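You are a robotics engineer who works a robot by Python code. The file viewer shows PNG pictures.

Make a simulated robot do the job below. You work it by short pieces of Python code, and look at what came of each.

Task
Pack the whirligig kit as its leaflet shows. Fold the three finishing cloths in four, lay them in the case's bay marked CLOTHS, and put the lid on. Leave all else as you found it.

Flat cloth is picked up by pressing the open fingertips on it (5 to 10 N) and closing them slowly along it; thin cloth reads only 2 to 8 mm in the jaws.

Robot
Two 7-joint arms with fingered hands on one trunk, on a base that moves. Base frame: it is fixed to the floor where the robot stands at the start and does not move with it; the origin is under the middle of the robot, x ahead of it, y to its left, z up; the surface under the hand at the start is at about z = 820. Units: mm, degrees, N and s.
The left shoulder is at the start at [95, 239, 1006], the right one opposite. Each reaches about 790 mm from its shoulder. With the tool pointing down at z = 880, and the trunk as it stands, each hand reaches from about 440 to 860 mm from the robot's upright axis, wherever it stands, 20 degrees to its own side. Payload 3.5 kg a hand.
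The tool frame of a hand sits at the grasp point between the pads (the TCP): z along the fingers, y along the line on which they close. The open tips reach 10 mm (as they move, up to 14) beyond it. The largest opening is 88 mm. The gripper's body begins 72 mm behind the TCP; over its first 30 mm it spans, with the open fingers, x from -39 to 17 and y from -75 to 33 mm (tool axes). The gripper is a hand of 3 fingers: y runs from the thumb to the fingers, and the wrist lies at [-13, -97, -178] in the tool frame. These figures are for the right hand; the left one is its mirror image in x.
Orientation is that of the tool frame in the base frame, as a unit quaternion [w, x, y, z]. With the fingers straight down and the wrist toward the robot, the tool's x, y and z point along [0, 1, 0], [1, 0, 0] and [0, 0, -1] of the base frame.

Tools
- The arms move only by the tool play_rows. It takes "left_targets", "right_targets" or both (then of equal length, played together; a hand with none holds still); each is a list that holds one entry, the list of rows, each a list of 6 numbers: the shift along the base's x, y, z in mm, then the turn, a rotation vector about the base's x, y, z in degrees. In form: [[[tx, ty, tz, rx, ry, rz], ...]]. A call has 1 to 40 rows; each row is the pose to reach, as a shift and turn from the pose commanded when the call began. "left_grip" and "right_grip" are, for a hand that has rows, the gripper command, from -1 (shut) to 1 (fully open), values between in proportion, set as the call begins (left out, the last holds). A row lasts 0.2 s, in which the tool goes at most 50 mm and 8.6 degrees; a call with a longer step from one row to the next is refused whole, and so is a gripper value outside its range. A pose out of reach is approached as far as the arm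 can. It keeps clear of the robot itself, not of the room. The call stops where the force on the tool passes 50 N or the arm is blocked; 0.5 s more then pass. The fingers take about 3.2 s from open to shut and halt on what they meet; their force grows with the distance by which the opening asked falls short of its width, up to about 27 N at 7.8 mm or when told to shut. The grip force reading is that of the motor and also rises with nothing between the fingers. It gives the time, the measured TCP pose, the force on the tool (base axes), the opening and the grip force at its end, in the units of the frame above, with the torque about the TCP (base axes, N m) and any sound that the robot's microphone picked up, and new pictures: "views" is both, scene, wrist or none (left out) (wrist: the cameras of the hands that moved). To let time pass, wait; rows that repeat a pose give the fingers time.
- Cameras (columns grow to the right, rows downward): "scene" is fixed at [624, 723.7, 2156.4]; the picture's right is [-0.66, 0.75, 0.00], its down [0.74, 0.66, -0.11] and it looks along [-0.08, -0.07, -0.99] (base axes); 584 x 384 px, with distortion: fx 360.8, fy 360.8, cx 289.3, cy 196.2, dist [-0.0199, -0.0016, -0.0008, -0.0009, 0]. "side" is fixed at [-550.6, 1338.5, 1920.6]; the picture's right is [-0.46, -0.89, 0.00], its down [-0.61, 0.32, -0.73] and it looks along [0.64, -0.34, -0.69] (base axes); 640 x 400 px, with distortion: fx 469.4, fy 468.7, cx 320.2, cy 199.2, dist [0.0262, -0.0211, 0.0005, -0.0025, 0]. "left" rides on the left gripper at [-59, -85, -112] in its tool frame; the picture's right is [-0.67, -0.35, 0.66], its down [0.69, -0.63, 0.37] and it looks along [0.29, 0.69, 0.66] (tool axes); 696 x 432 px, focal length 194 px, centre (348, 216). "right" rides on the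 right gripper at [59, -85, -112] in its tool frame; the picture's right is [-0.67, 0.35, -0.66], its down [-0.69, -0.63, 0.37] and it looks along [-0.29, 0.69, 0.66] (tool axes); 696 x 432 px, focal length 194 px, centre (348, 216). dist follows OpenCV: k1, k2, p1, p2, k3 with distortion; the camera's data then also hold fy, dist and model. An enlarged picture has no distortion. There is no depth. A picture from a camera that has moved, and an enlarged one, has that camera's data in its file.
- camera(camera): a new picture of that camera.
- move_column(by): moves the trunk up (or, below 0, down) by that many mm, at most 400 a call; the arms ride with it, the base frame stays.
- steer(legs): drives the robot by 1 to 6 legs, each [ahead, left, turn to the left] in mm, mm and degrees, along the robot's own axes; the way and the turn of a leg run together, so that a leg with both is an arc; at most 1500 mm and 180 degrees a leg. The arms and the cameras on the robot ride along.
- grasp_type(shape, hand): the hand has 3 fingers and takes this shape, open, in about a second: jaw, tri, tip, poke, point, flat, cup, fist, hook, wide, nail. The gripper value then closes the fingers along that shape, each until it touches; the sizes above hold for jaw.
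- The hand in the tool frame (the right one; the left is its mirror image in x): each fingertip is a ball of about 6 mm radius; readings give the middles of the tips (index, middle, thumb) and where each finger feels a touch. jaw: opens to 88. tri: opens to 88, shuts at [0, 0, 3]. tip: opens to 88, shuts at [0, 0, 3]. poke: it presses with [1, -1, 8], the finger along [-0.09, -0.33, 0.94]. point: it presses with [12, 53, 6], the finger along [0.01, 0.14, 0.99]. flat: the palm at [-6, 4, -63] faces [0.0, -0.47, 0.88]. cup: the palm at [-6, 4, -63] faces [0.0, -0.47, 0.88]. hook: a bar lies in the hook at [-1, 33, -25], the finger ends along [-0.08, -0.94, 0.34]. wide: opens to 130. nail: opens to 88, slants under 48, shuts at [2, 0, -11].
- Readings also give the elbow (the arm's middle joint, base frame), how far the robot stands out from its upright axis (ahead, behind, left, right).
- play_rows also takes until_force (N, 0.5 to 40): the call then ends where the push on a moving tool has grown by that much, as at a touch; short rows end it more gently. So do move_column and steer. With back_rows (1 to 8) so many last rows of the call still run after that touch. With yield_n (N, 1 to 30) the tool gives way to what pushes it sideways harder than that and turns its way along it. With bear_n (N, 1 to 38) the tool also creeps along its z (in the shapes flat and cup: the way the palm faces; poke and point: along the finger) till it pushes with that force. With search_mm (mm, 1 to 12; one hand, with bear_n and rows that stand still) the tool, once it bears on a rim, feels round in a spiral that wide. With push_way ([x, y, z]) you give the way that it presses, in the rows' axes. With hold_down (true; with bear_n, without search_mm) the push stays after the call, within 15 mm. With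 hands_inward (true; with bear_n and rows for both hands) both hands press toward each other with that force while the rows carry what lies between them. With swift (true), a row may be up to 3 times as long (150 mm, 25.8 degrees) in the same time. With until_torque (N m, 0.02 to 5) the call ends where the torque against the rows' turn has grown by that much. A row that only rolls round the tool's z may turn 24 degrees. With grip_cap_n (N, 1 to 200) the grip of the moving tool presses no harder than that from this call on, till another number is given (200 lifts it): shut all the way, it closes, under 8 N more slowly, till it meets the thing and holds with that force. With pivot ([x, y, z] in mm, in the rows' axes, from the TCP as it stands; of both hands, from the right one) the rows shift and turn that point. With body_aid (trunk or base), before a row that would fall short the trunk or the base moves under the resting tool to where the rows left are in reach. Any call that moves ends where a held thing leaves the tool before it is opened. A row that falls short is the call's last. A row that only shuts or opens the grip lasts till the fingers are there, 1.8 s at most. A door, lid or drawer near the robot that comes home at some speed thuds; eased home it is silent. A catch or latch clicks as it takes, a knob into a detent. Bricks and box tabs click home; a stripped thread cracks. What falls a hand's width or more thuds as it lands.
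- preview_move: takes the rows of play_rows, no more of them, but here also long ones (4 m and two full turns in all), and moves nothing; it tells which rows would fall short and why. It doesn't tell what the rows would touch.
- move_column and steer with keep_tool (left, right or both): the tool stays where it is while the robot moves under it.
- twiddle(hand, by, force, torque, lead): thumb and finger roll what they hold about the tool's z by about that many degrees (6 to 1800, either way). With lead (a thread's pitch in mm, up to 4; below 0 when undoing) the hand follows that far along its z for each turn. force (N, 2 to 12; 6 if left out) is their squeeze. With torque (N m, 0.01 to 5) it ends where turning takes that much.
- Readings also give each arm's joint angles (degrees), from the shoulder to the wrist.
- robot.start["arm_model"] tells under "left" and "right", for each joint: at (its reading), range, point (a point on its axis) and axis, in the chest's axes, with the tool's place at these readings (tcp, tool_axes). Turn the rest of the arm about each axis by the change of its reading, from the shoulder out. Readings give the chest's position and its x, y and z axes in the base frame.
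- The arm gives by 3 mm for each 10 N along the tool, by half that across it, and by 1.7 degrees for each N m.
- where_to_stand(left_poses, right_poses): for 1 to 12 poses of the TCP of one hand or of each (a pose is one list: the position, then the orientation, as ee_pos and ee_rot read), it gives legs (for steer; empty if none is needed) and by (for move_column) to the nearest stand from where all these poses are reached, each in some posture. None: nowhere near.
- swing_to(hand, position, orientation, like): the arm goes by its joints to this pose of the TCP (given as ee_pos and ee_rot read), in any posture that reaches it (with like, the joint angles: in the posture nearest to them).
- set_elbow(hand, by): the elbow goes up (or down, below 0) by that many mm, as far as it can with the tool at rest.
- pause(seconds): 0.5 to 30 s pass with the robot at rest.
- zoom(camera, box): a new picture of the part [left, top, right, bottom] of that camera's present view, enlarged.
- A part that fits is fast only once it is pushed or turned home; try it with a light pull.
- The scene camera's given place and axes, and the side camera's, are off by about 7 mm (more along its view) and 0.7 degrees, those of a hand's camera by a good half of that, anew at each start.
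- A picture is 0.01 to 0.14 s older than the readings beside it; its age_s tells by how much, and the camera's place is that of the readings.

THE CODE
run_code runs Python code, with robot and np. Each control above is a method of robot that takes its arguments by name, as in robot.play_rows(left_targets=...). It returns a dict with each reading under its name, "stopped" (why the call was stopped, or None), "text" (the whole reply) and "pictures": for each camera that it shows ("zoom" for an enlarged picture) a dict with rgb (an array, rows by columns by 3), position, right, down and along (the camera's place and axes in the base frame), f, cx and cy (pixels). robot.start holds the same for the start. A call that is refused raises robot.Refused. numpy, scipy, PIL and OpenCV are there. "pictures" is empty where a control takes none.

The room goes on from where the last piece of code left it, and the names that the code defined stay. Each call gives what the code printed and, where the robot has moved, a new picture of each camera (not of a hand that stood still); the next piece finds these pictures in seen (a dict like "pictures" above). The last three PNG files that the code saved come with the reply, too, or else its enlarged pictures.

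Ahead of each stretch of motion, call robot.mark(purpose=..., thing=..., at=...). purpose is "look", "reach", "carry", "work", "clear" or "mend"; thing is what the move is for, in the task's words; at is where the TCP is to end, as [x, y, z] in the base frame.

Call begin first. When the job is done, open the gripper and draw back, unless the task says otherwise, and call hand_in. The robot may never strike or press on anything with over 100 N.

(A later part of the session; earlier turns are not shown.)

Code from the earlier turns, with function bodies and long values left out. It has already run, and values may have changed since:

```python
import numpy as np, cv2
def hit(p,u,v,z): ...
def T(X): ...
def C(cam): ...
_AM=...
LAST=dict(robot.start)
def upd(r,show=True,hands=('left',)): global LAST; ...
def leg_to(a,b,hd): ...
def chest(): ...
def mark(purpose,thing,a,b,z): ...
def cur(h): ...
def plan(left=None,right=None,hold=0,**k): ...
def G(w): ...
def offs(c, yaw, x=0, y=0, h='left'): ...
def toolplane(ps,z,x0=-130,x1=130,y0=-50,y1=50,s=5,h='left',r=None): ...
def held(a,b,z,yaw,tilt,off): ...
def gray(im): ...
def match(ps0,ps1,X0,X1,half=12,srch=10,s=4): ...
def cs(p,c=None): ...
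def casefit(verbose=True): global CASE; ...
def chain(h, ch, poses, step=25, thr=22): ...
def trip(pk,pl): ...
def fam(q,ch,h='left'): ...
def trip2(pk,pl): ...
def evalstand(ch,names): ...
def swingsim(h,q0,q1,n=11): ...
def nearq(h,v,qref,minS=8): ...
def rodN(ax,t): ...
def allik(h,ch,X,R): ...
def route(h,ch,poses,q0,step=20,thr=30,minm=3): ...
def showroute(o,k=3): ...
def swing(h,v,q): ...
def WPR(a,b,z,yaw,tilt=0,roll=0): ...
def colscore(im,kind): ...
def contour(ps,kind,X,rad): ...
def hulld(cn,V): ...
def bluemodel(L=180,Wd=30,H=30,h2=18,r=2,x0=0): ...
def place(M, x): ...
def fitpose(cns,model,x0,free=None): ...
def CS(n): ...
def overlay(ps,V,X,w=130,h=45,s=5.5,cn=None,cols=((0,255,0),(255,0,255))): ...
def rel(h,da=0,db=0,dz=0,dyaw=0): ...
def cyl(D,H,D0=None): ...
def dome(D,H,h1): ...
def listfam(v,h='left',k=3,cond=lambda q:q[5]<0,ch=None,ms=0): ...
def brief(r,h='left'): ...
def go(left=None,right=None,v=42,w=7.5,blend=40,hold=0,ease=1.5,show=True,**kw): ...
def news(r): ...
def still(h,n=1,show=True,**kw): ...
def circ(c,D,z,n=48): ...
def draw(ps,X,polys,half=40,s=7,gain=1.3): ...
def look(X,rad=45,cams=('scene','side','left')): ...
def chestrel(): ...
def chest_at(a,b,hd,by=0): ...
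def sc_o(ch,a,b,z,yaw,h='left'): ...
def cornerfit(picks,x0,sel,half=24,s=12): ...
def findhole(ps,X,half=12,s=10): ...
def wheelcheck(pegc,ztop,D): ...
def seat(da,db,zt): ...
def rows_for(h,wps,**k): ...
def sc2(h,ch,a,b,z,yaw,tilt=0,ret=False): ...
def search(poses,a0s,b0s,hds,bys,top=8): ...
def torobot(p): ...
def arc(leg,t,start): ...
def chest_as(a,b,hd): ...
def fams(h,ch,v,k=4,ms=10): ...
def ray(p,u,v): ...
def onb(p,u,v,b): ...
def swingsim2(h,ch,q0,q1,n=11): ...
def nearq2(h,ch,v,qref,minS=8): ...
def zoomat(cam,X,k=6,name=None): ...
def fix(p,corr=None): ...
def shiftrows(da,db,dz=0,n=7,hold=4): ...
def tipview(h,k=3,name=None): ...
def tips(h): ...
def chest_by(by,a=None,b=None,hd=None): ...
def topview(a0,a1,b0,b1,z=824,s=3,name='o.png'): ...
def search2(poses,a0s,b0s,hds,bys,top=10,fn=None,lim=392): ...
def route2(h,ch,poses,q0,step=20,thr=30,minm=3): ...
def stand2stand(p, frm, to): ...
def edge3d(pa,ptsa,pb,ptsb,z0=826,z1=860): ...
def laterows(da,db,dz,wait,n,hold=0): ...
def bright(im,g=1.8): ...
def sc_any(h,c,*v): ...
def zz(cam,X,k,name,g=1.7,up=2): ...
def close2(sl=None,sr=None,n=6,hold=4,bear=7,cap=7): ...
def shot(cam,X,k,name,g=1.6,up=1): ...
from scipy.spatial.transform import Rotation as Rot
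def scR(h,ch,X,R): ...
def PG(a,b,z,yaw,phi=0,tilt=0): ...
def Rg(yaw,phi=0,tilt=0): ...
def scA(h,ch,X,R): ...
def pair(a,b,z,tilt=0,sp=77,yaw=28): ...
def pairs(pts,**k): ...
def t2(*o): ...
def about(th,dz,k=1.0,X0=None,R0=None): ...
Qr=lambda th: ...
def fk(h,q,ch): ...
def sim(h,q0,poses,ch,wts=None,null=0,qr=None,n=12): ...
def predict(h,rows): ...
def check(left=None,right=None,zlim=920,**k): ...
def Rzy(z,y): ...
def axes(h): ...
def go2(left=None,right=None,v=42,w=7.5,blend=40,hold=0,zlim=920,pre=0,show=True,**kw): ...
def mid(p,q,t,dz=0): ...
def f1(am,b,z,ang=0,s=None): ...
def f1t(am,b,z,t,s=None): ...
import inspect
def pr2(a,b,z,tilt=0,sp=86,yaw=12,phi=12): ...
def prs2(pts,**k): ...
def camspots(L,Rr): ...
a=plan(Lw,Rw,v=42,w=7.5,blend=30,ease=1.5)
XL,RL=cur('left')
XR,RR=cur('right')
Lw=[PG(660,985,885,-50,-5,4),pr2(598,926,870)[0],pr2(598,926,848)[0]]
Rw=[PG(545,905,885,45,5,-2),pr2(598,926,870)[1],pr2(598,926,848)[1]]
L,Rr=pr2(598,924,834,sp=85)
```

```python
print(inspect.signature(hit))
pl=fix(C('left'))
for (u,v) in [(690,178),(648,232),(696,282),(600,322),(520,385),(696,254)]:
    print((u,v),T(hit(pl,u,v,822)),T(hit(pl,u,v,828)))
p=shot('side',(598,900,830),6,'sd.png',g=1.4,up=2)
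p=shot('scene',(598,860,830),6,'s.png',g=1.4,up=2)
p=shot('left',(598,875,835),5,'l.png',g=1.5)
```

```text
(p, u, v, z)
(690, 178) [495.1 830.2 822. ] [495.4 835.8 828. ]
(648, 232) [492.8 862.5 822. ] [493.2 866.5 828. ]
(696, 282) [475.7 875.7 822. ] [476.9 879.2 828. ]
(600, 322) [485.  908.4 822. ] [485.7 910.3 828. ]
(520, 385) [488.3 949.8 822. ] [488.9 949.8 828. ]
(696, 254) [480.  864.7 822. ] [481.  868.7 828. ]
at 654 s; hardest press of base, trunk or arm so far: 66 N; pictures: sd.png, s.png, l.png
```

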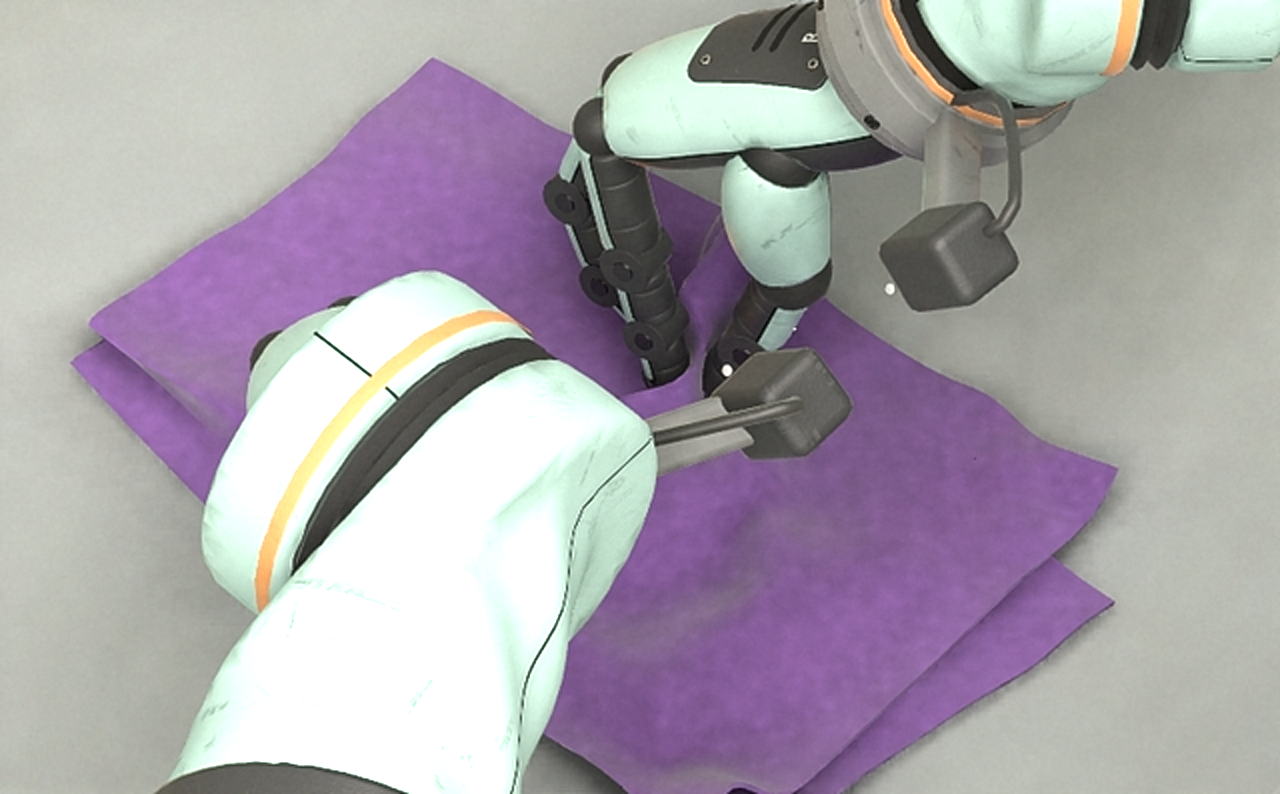

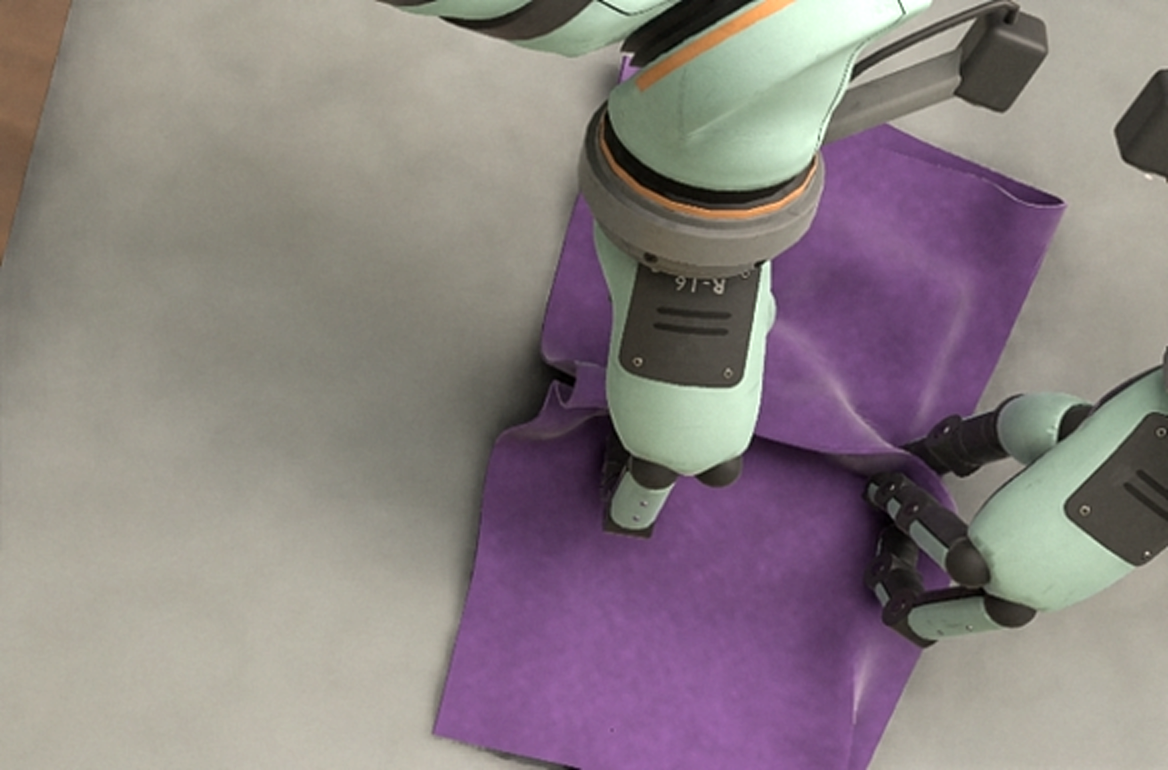

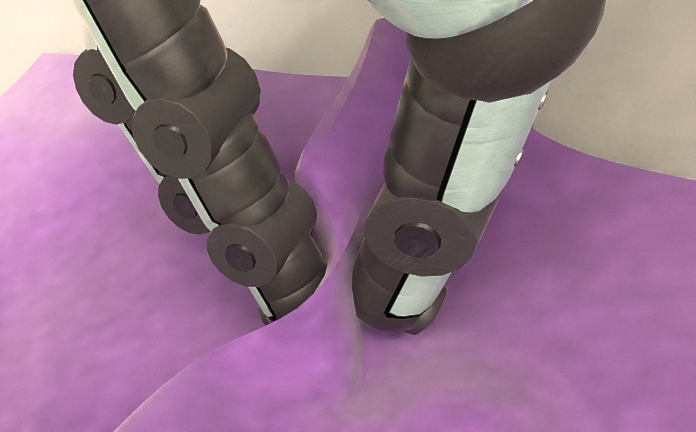

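```python
mark('work','purple finishing cloth',598,924,1040)
Lw,Rw=prs2([(598,924,845),(598,924,885)],sp=84)
r=go2(Lw,Rw,v=12)
print(LAST['left_fingertips'],LAST['right_fingertips'])
p=shot('scene',(598,890,850),6,'s.png',g=1.4,up=2)
p=shot('side',(598,900,850),6,'sd.png',g=1.4,up=2)
```

```text
left elbow zmin 1004.0 bmin 1261.0 end [ 349. 1269. 1035.] q [ 45.  63. -42. 124.  70. -76.  78.] min margin 20.0 j 4 |q6|min 71.0
  right elbow zmin 1139.0 bmin 552.0 end [ 521.  552. 1179.] q [103.  29. -98. 106.  66. -69. 131.] min margin 38.0 j 4 |q6|min 68.0
  6 rows: every row is in reach
t 656.1 stopped: None base [136.6 787.1   1.8] chest z 1139.0
  left [597.9 966.2 878.7] yaw/tilt/roll (np.float64(-12.4), -0.2, -12.1) F [-1.  -6.5 -1.7] w 5.0 gf 8.7 q [ 44  63 -43 124  69 -76  78] elbow [ 349. 1271. 1033.]
  right [598.8 882.  880.3] yaw/tilt/roll (np.float64(12.0), -0.3, 11.9) F [-1.7  6.1 -0.2] w 6.4 gf 8.9 q [102  29 -98 106  65 -70 131] elbow [ 524.  551. 1175.]
[[-4.4, 1.8, 3.2], [8.8, 11.4, 2.3], [0.6, -10.0, 2.0]] [[4.2, 2.5, 4.5], [-9.3, 14.0, 1.3], [-1.7, -8.7, 2.2]]
at 656 s; hardest press of base, trunk or arm so far: 66 N; pictures: scene, right, left, side, s.png, sd.png
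```

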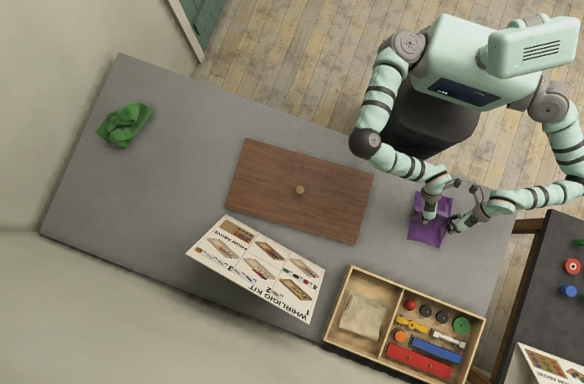

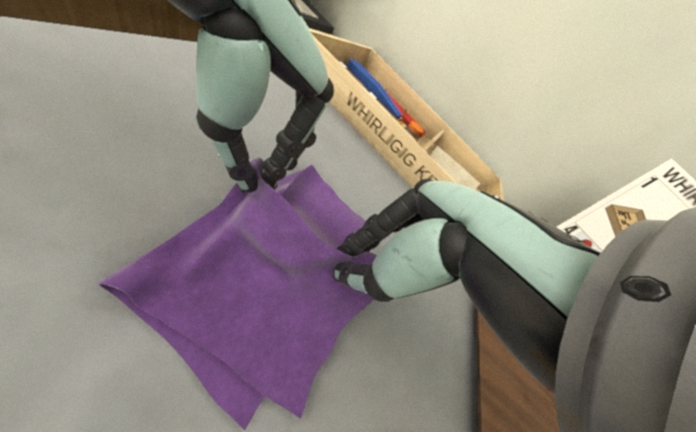

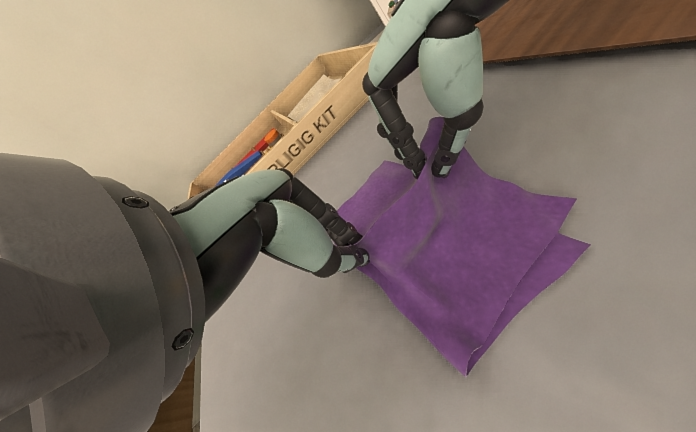

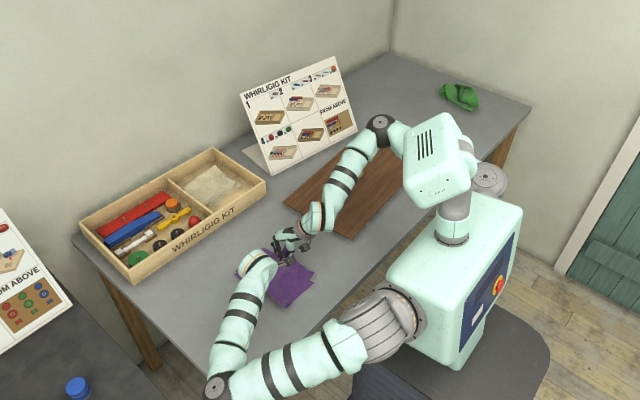

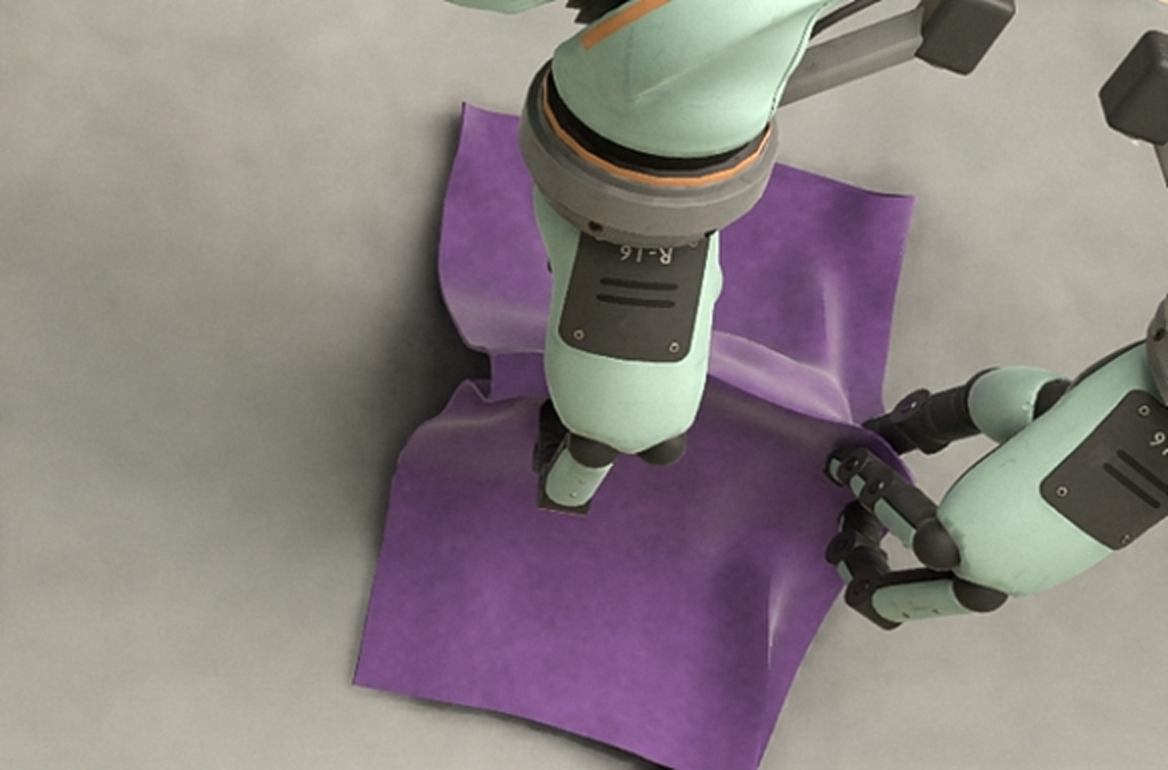

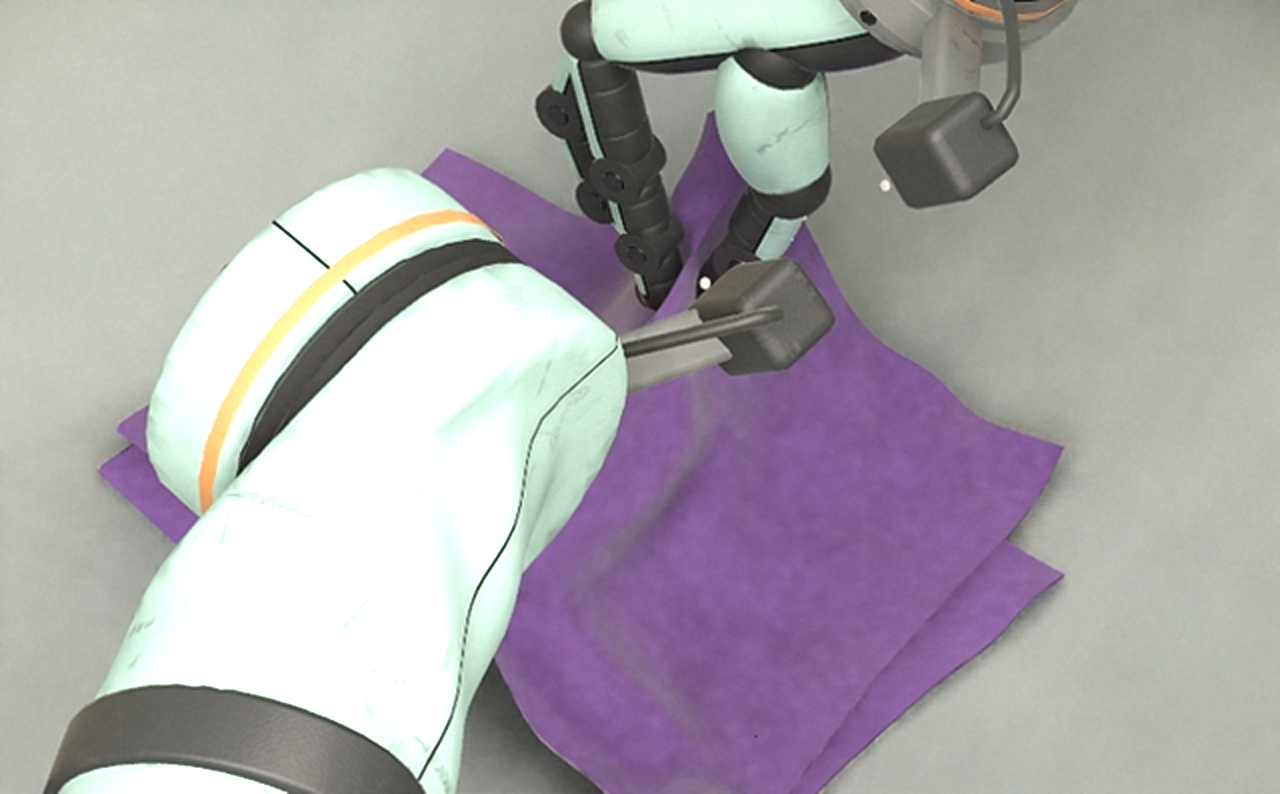

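```python
def simseq(h,steps,q0=None,verbose=True):
    # steps: ('arm',ch,[poses]) | ('keep',[chs],pose)
    q=np.array(LAST[h+'_joint angles'] if q0 is None else q0,float); rng=_AM[h]['rng']
    for st in steps:
        if st[0]=='arm': o=sim(h,q,st[2],st[1],n=8)
        else:
            o=[]
            for ch in st[1]:
                oo=sim(h,q,[st[2]],ch,n=1); q=oo[-1][0]; o+=oo
        Q=np.array([x[0] for x in o]); E=np.array([x[1] for x in o]); q=Q[-1]
        mg=np.minimum(Q-rng[:,0],rng[:,1]-Q).min(0)
        if verbose: print(' ',h,st[0],'zmin',E[:,2].min().round(),'E',E[-1].round(),'q',q.round(),'mg',mg.min().round(),'j',mg.argmin()+1,'q4min',Q[:,3].min().round())
    return q
KW=dict(sp=81,yaw=12,phi=14)
print(camspots(*pr2(598,924,900,**KW)))
lift=[(598,924,985),(640,860,1030),(670,797,1040)]
dr=[(780,797,1000),(830,797,965),(890,797,945,8),(970,797,912,15),(1030,797,885,20),(1060,797,866,20)]
for by in (-145,-165):
  print(by,chest_by(by)[0])
  for i,h in enumerate(('left','right')):
    simseq(h,[('arm',chest(),prs2(lift,**KW)[i]),('keep',[chest_by(by*t) for t in np.linspace(0.1,1,10)],prs2(lift,**KW)[i][-1])]+[('keep',[chest_by(by,246,795,0)],pr2(780,785,1040,**KW)[i]),('arm',chest_by(by,246,795,0),prs2(dr,**KW)[i])])
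```

```text
(array([ 508.6,  952.7, 1022.9]), array([ 508.6,  895.3, 1022.9]))
-145 [-72.5 823.  974.7]
  left arm zmin 1040.0 E [ 476. 1160. 1117.] q [ 81.  45. -48. 105.  90. -95.  91.] mg 17.0 j 4 q4min 105.0
  left keep zmin 1062.0 E [ 544. 1154. 1062.] q [ 118.   55.  -44.  106.  121. -115.  107.] mg 35.0 j 4 q4min 106.0
  left keep zmin 1066.0 E [ 664. 1147. 1066.] q [ 119.   54.  -45.  107.  121. -115.  110.] mg 37.0 j 4 q4min 107.0
  left arm zmin 916.0 E [ 693. 1074.  919.] q [ 95.  32. -40.  59.  64. -59.  48.] mg 31.0 j 4 q4min 59.0
  right arm zmin 1183.0 E [ 474.  422. 1253.] q [110.  59. -89. 109.  92. -62.  95.] mg 33.0 j 4 q4min 107.0
  right keep zmin 1149.0 E [ 502.  414. 1149.] q [143.  68. -79. 110. 122. -86.  97.] mg 27.0 j 1 q4min 110.0
  right keep zmin 1145.0 E [ 600.  408. 1145.] q [142.  69. -79. 109. 123. -85.  94.] mg 28.0 j 1 q4min 109.0
  right arm zmin 998.0 E [695. 500. 998.] q [111.  42. -79.  60.  79. -39.  58.] mg 29.0 j 1 q4min 60.0
-165 [-63.6 826.7 950.6]
  left arm zmin 1040.0 E [ 476. 1160. 1117.] q [ 81.  45. -48. 105.  90. -95.  91.] mg 17.0 j 4 q4min 105.0
  left keep zmin 1054.0 E [ 549. 1150. 1054.] q [ 124.   55.  -44.  104.  125. -117.  109.] mg 35.0 j 4 q4min 104.0
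  left keep zmin 1058.0 E [ 669. 1142. 1058.] q [ 125.   55.  -46.  105.  125. -118.  111.] mg 39.0 j 5 q4min 105.0
  left arm zmin 899.0 E [ 703. 1079.  901.] q [ 98.  34. -38.  63.  65. -64.  51.] mg 33.0 j 4 q4min 63.0
  right arm zmin 1183.0 E [ 474.  422. 1253.] q [110.  59. -89. 109.  92. -62.  95.] mg 33.0 j 4 q4min 107.0
  right keep zmin 1132.0 E [ 507.  417. 1132.] q [148.  68. -79. 108. 127. -90.  98.] mg 22.0 j 1 q4min 108.0
  right keep zmin 1128.0 E [ 605.  410. 1128.] q [146.  69. -78. 107. 127. -89.  95.] mg 24.0 j 1 q4min 107.0
  right arm zmin 984.0 E [702. 492. 984.] q [115.  45. -78.  64.  80. -43.  60.] mg 24.0 j 1 q4min 64.0
at 656 s; hardest press of base, trunk or arm so far: 66 N; pictures: none, as the robot has not moved
```

```python
mark('carry','purple finishing cloth',670,797,1040)
KW=dict(sp=80,yaw=12,phi=14)
Lw,Rw=prs2([(598,924,985),(635,865,1030),(670,805,1040)],**KW)
r=go2(Lw,Rw,v=24)
print(LAST['left_fingertips'],LAST['right_fingertips'])
p=shot('side',(670,805,960),5,'sd.png',g=1.4,up=2)
p=shot('scene',(670,805,980),6,'s.png',g=1.4,up=2)
```

```text
left elbow zmin 1034.0 bmin 1166.0 end [ 473. 1166. 1118.] q [ 80.  46. -48. 106.  91. -95.  91.] min margin 17.0 j 4 |q6|min 76.0
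  right elbow zmin 1176.0 bmin 427.0 end [ 476.  427. 1255.] q [111.  58. -89. 109.  91. -63.  97.] min margin 33.0 j 4 |q6|min 63.0
  13 rows: every row is in reach
t 659.3 stopped: None base [136.6 787.1   1.8] chest z 1137.0
  left [ 670.7  844.9 1040.7] yaw/tilt/roll (np.float64(-11.9), -0.2, -13.8) F [ 1.  -1.9 -3.3] w 5.0 gf 8.8 q [ 82  47 -49 106  92 -95  92] elbow [ 473. 1168. 1123.]
  right [ 669.9  763.  1039.7] yaw/tilt/roll (np.float64(11.9), -0.1, 13.9) F [-1.1 -0.2  0.2] w 6.4 gf 9.7 q [112  58 -90 109  92 -62  97] elbow [ 474.  427. 1258.]
[[-4.4, 1.8, 3.2], [8.8, 11.4, 2.3], [0.6, -10.0, 2.0]] [[4.2, 2.5, 4.5], [-9.3, 14.0, 1.3], [-1.7, -8.7, 2.2]]
at 660 s; hardest press of base, trunk or arm so far: 66 N; pictures: scene, right, left, side, sd.png, s.png
```

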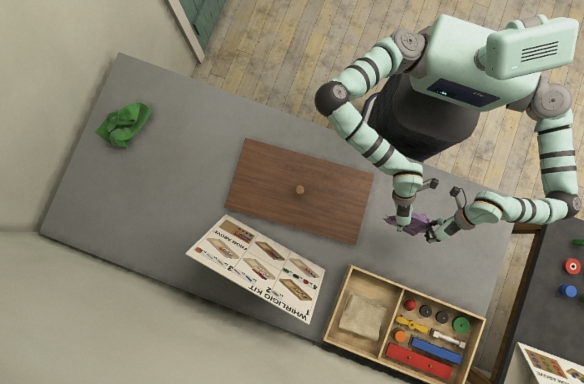

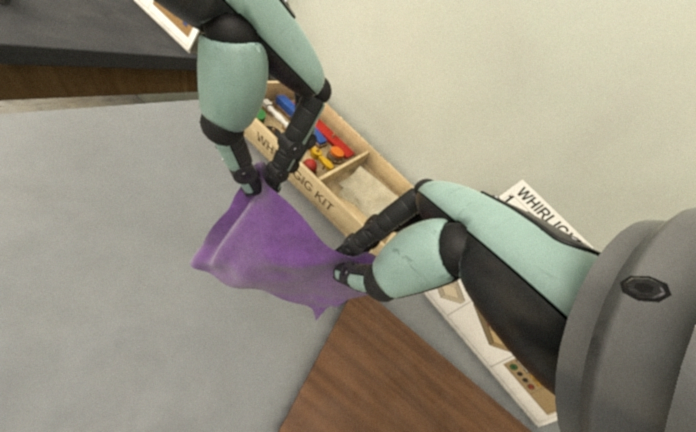

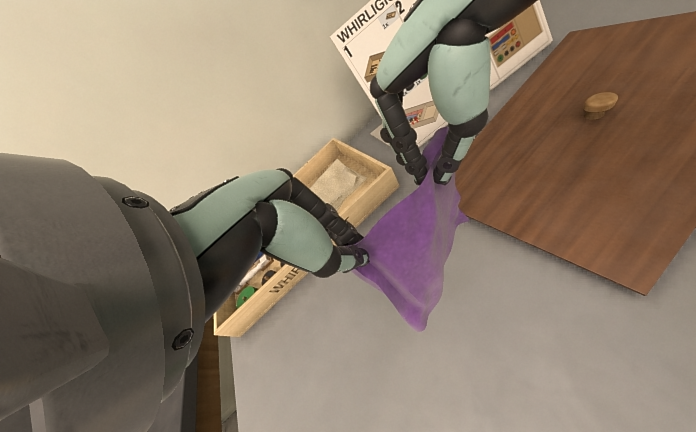

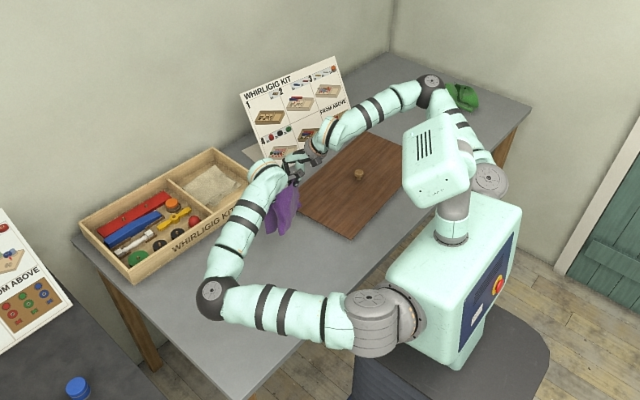

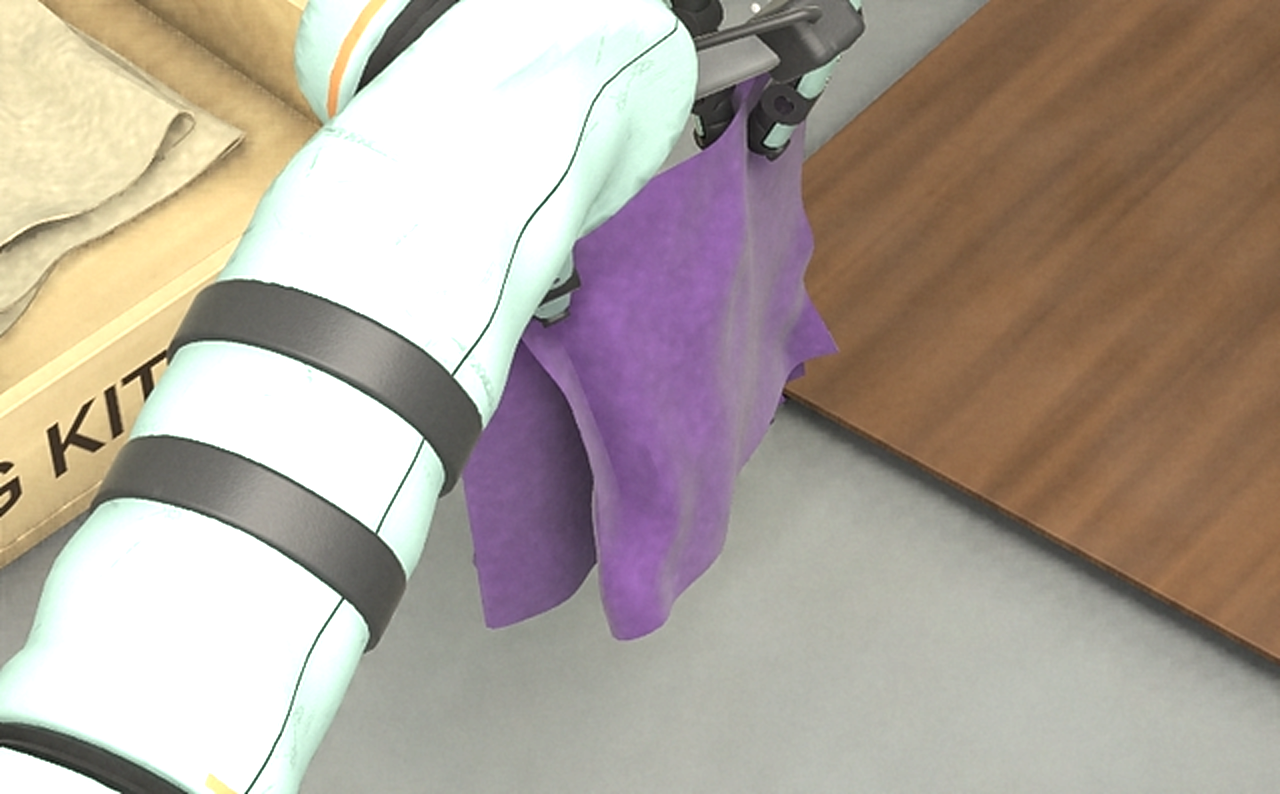

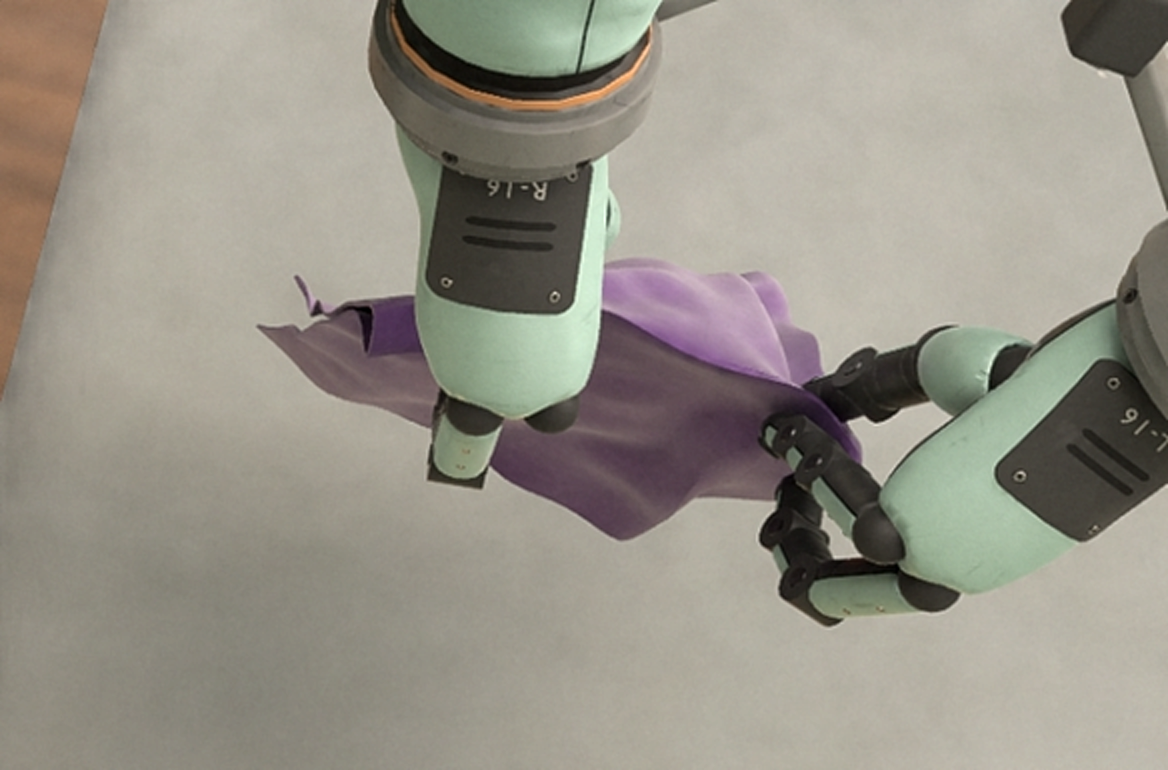

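```python
mark('carry','purple finishing cloth',780,797,1040)
r=robot.move_column(by=-140,keep_tool='both'); upd(r,True,('left','right')); news(r)
if LAST['chest position'][2]<990 and not r.get('stopped'):
    lg=leg_to(246,795,0); print(lg)
    r=robot.steer(legs=[lg]); upd(r,True,('left','right')); news(r)
p=shot('side',(780,800,960),4,'sd.png',g=1.4,up=2)
topview(700,1200,600,1000,z=836,s=2,name='o.png')
```

```text
t 663.2 stopped: None base [136.6 787.1   1.8] chest z 982.8
  left [ 670.   845.3 1041.2] yaw/tilt/roll (np.float64(-11.9), -0.1, -13.8) F [-1.3 -1.  -1.2] w 5.0 gf 9.0 q [ 115   55  -44  106  120 -114  106] elbow [ 531. 1161. 1068.]
  right [ 670.1  762.9 1040.8] yaw/tilt/roll (np.float64(11.8), 0.0, 13.9) F [ 0.1  1.4 -0.2] w 6.4 gf 9.1 q [141  67 -81 109 121 -84  97] elbow [ 493.  421. 1161.]
  >> {'hardest press of base, trunk or arm so far': '66 N'}
[109.50516900299985, 6.188459284641513, -1.7999999999999972]
t 665.2 stopped: None base [246.9 798.2  -0.1] chest z 982.9
  left [ 781.9  835.8 1041.1] yaw/tilt/roll (np.float64(-13.8), -0.1, -13.8) F [-0.1 -0.4 -2.1] w 5.0 gf 9.0 q [ 115   55  -44  107  120 -114  106] elbow [ 654. 1156. 1068.]
  right [ 779.1  753.5 1040.7] yaw/tilt/roll (np.float64(9.9), 0.1, 13.9) F [ 0.4  0.5 -0.4] w 6.4 gf 9.1 q [141  67 -81 109 121 -84  97] elbow [ 592.  417. 1161.]
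  >> {'hardest press of base, trunk or arm so far': '66 N'}
at 667 s; hardest press of base, trunk or arm so far: 66 N; pictures: scene, right, left, side, sd.png, o.png
```

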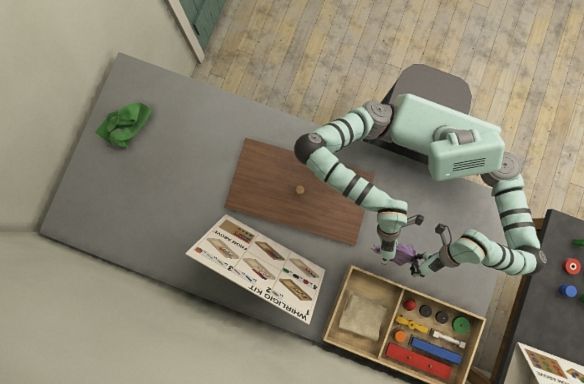

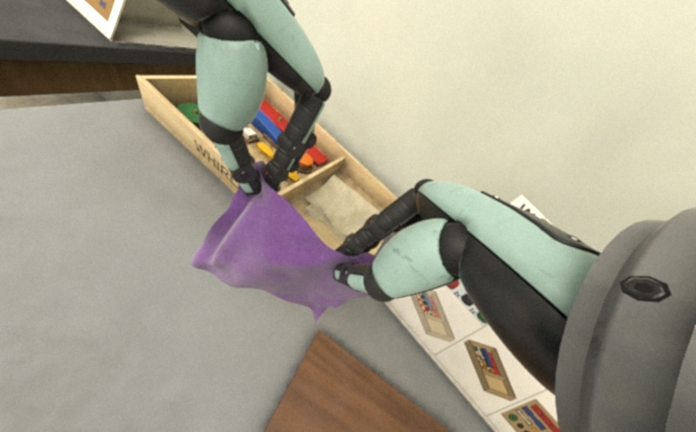

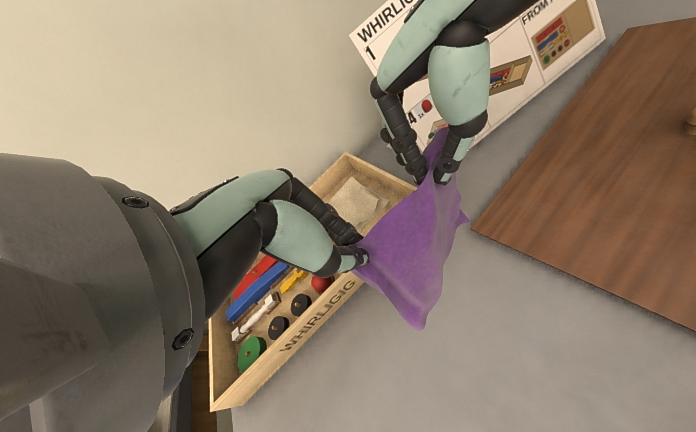

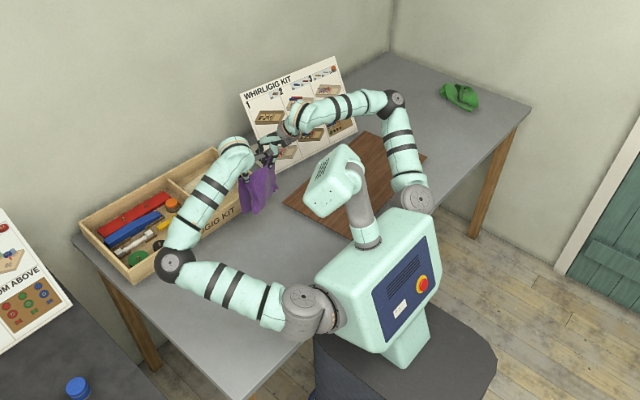

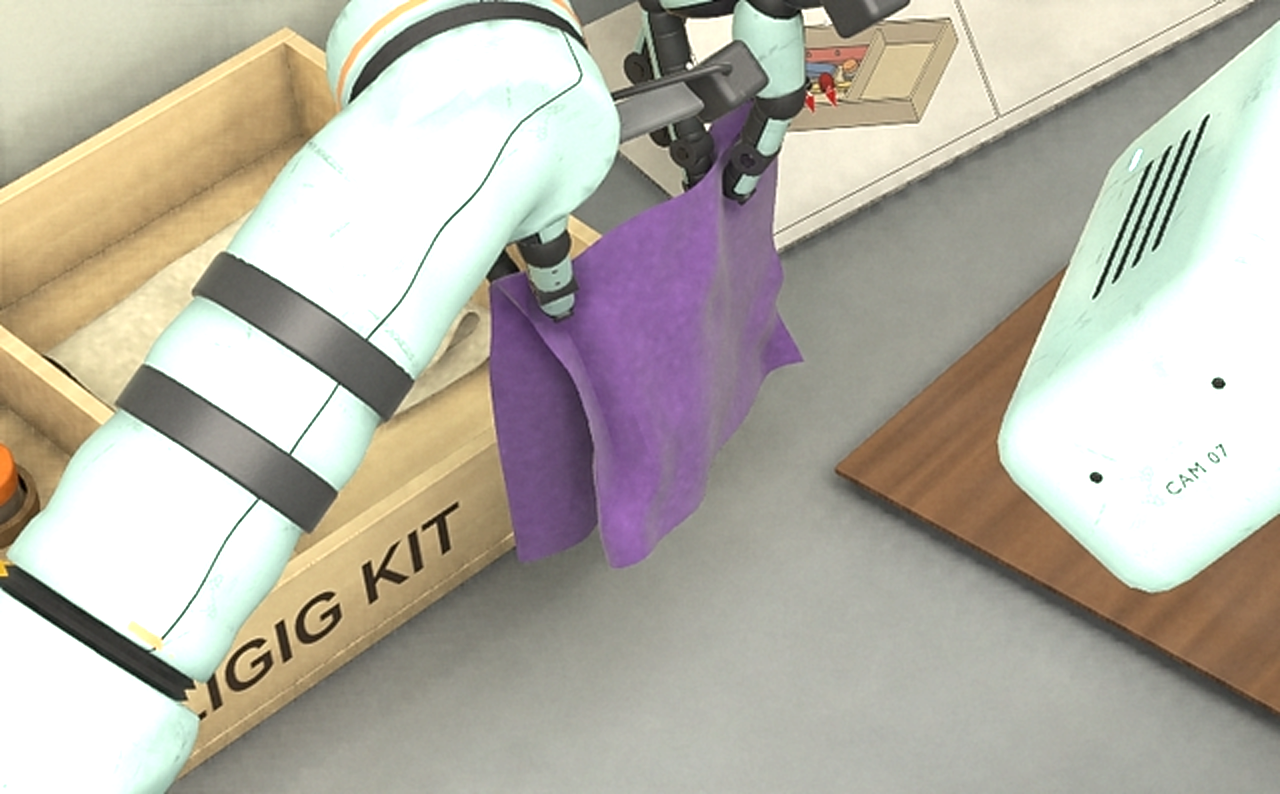

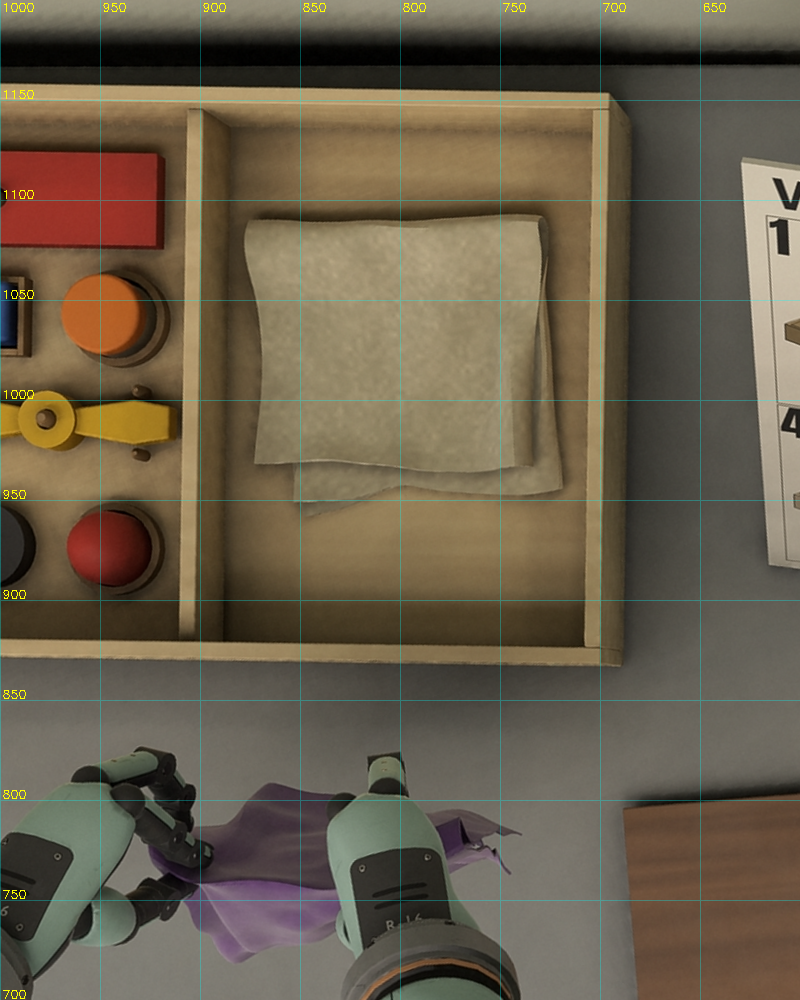

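```python
mark('carry','purple finishing cloth',1045,806,868)
KW=dict(sp=80,yaw=12,phi=14)
Lw,Rw=prs2([(800,806,990),(835,806,962,2),(890,806,942,8),(960,806,915,14)],**KW)
r=go2(Lw,Rw,v=20,zlim=910)
p=shot('side',(930,800,900),5,'sd.png',g=1.4,up=2)
topview(800,1200,650,1000,z=880,s=2,name='o.png')
```

```text
left elbow zmin 937.0 bmin 1129.0 end [ 674. 1129.  937.] q [ 91.  42. -39.  88.  74. -83.  71.] min margin 34.0 j 4 |q6|min 83.0
  right elbow zmin 1057.0 bmin 415.0 end [ 665.  451. 1057.] q [117.  54. -82.  87.  82. -55.  79.] min margin 29.0 j 1 |q6|min 55.0
  14 rows: every row is in reach
t 671.2 stopped: None base [246.8 798.2  -0.1] chest z 982.7
  left [960.6 846.4 914.7] yaw/tilt/roll (np.float64(-11.8), 13.9, -13.3) F [-0.1 -1.4 -0.8] w 5.0 gf 9.0 q [ 92  43 -39  88  74 -84  71] elbow [ 673. 1132.  940.]
  right [961.3 767.7 914.4] yaw/tilt/roll (np.float64(12.3), 13.9, 13.6) F [ 0.5  0.7 -0.9] w 6.7 gf 9.2 q [117  53 -82  87  82 -55  79] elbow [ 663.  455. 1058.]
at 674 s; hardest press of base, trunk or arm so far: 66 N; pictures: scene, right, left, side, sd.png, o.png
```

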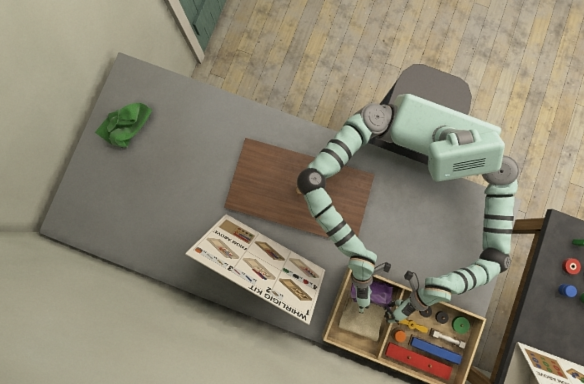

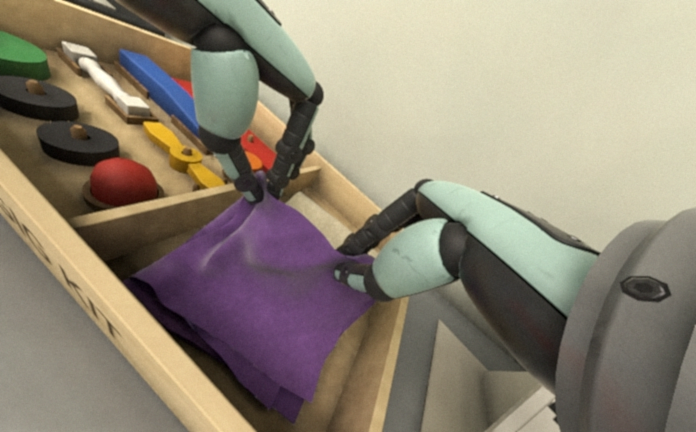

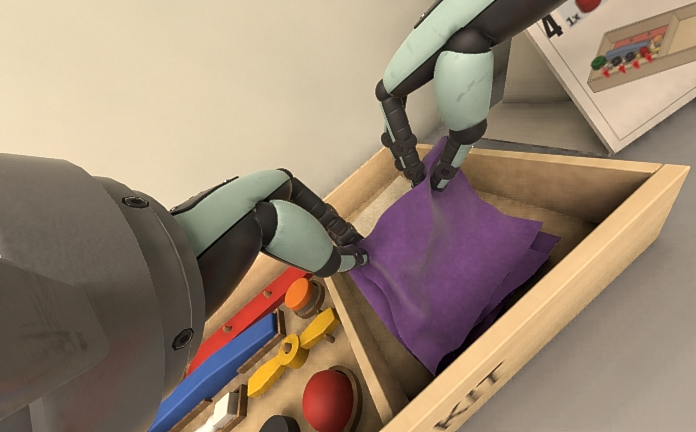

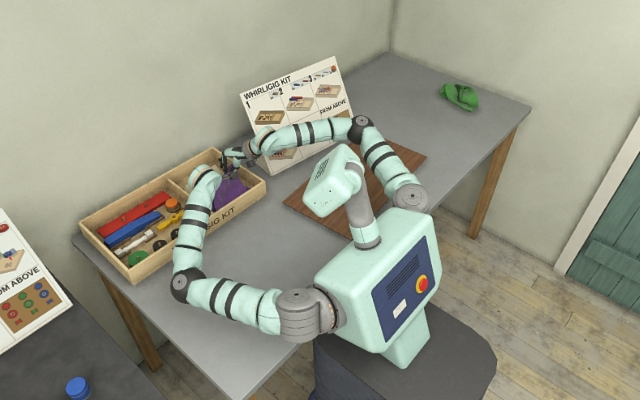

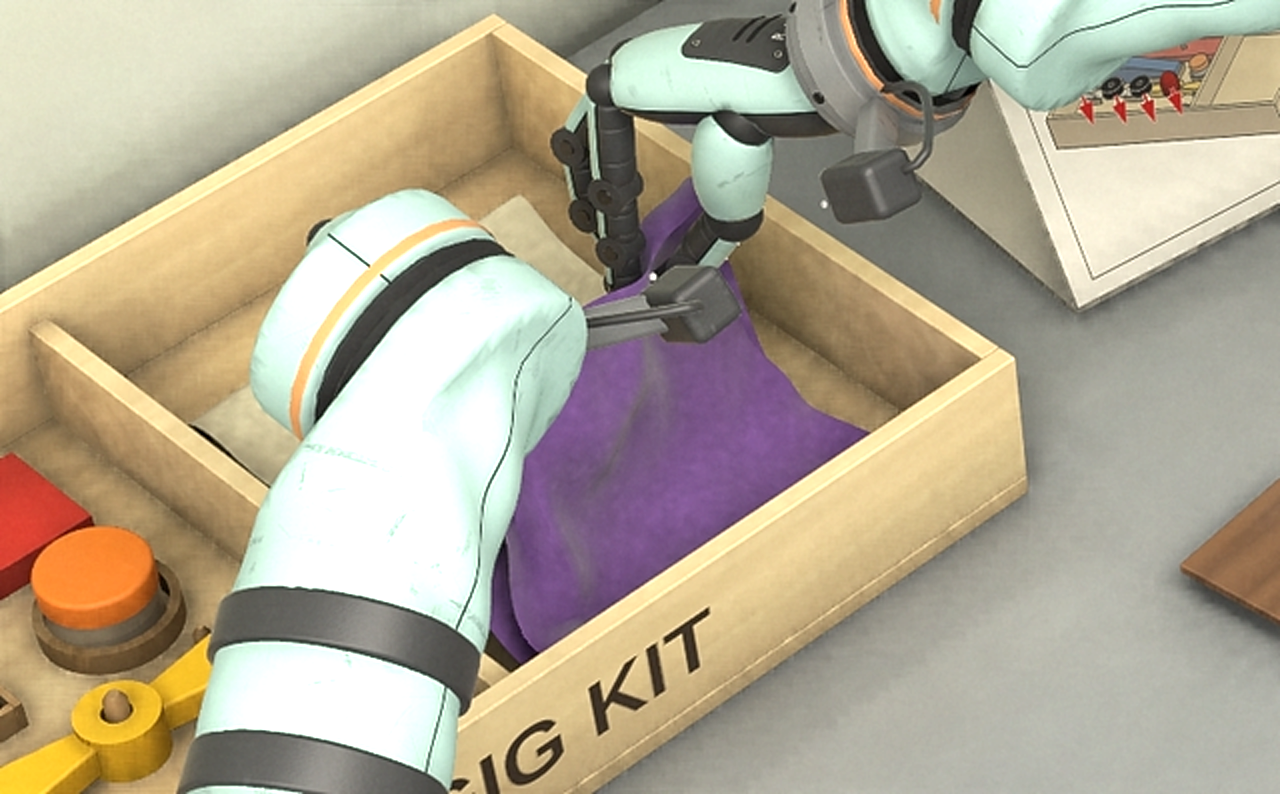

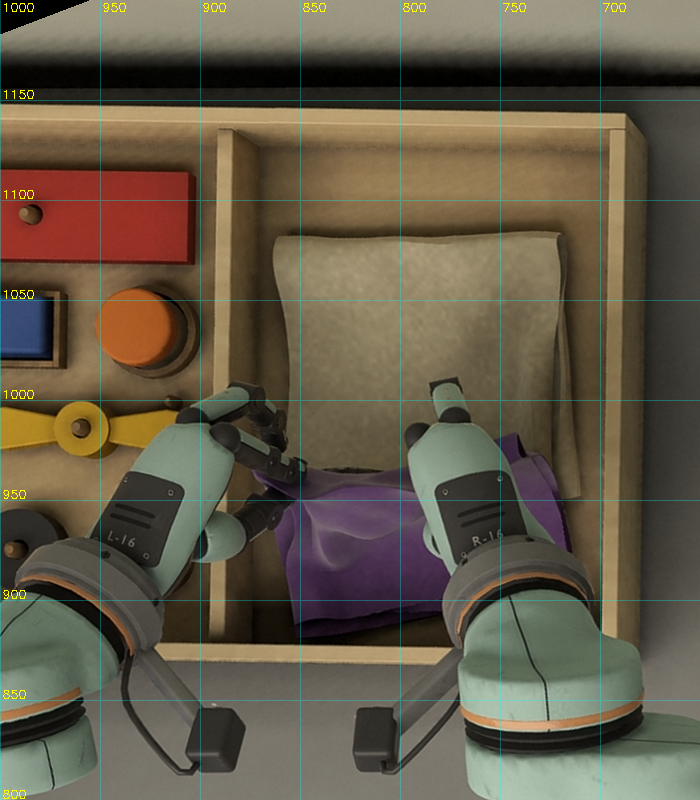

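```python
Lw,Rw=prs2([(1000,807,893,18),(1038,807,864,20)],**KW)
r=go2(Lw,Rw,v=16,zlim=905)
p=shot('side',(980,800,860),5,'sd.png',g=1.4,up=2)
topview(850,1170,670,930,z=845,s=3,name='o.png')
```

```text
left elbow zmin 916.0 bmin 1097.0 end [ 680. 1097.  916.] q [ 90.  35. -40.  68.  62. -61.  53.] min margin 57.0 j 4 |q6|min 61.0
  right elbow zmin 1010.0 bmin 453.0 end [ 686.  490. 1010.] q [110.  44. -82.  67.  73. -40.  68.] min margin 53.0 j 1 |q6|min 40.0
  8 rows: every row is in reach
t 677.7 stopped: None base [246.7 798.2  -0.1] chest z 982.7
  left [1037.9  846.6  863.9] yaw/tilt/roll (np.float64(-12.3), 19.8, -13.4) F [ 0.8 -1.5 -0.2] w 5.0 gf 8.6 q [ 90  35 -39  68  63 -61  52] elbow [ 677. 1098.  916.]
  right [1038.2  766.6  864.1] yaw/tilt/roll (np.float64(11.8), 20.1, 13.2) F [-1.7  0.4 -0.2] w 6.7 gf 9.8 q [110  44 -80  68  72 -40  68] elbow [ 683.  491. 1009.]
at 678 s; hardest press of base, trunk or arm so far: 66 N; pictures: scene, right, left, side, sd.png, o.png
```

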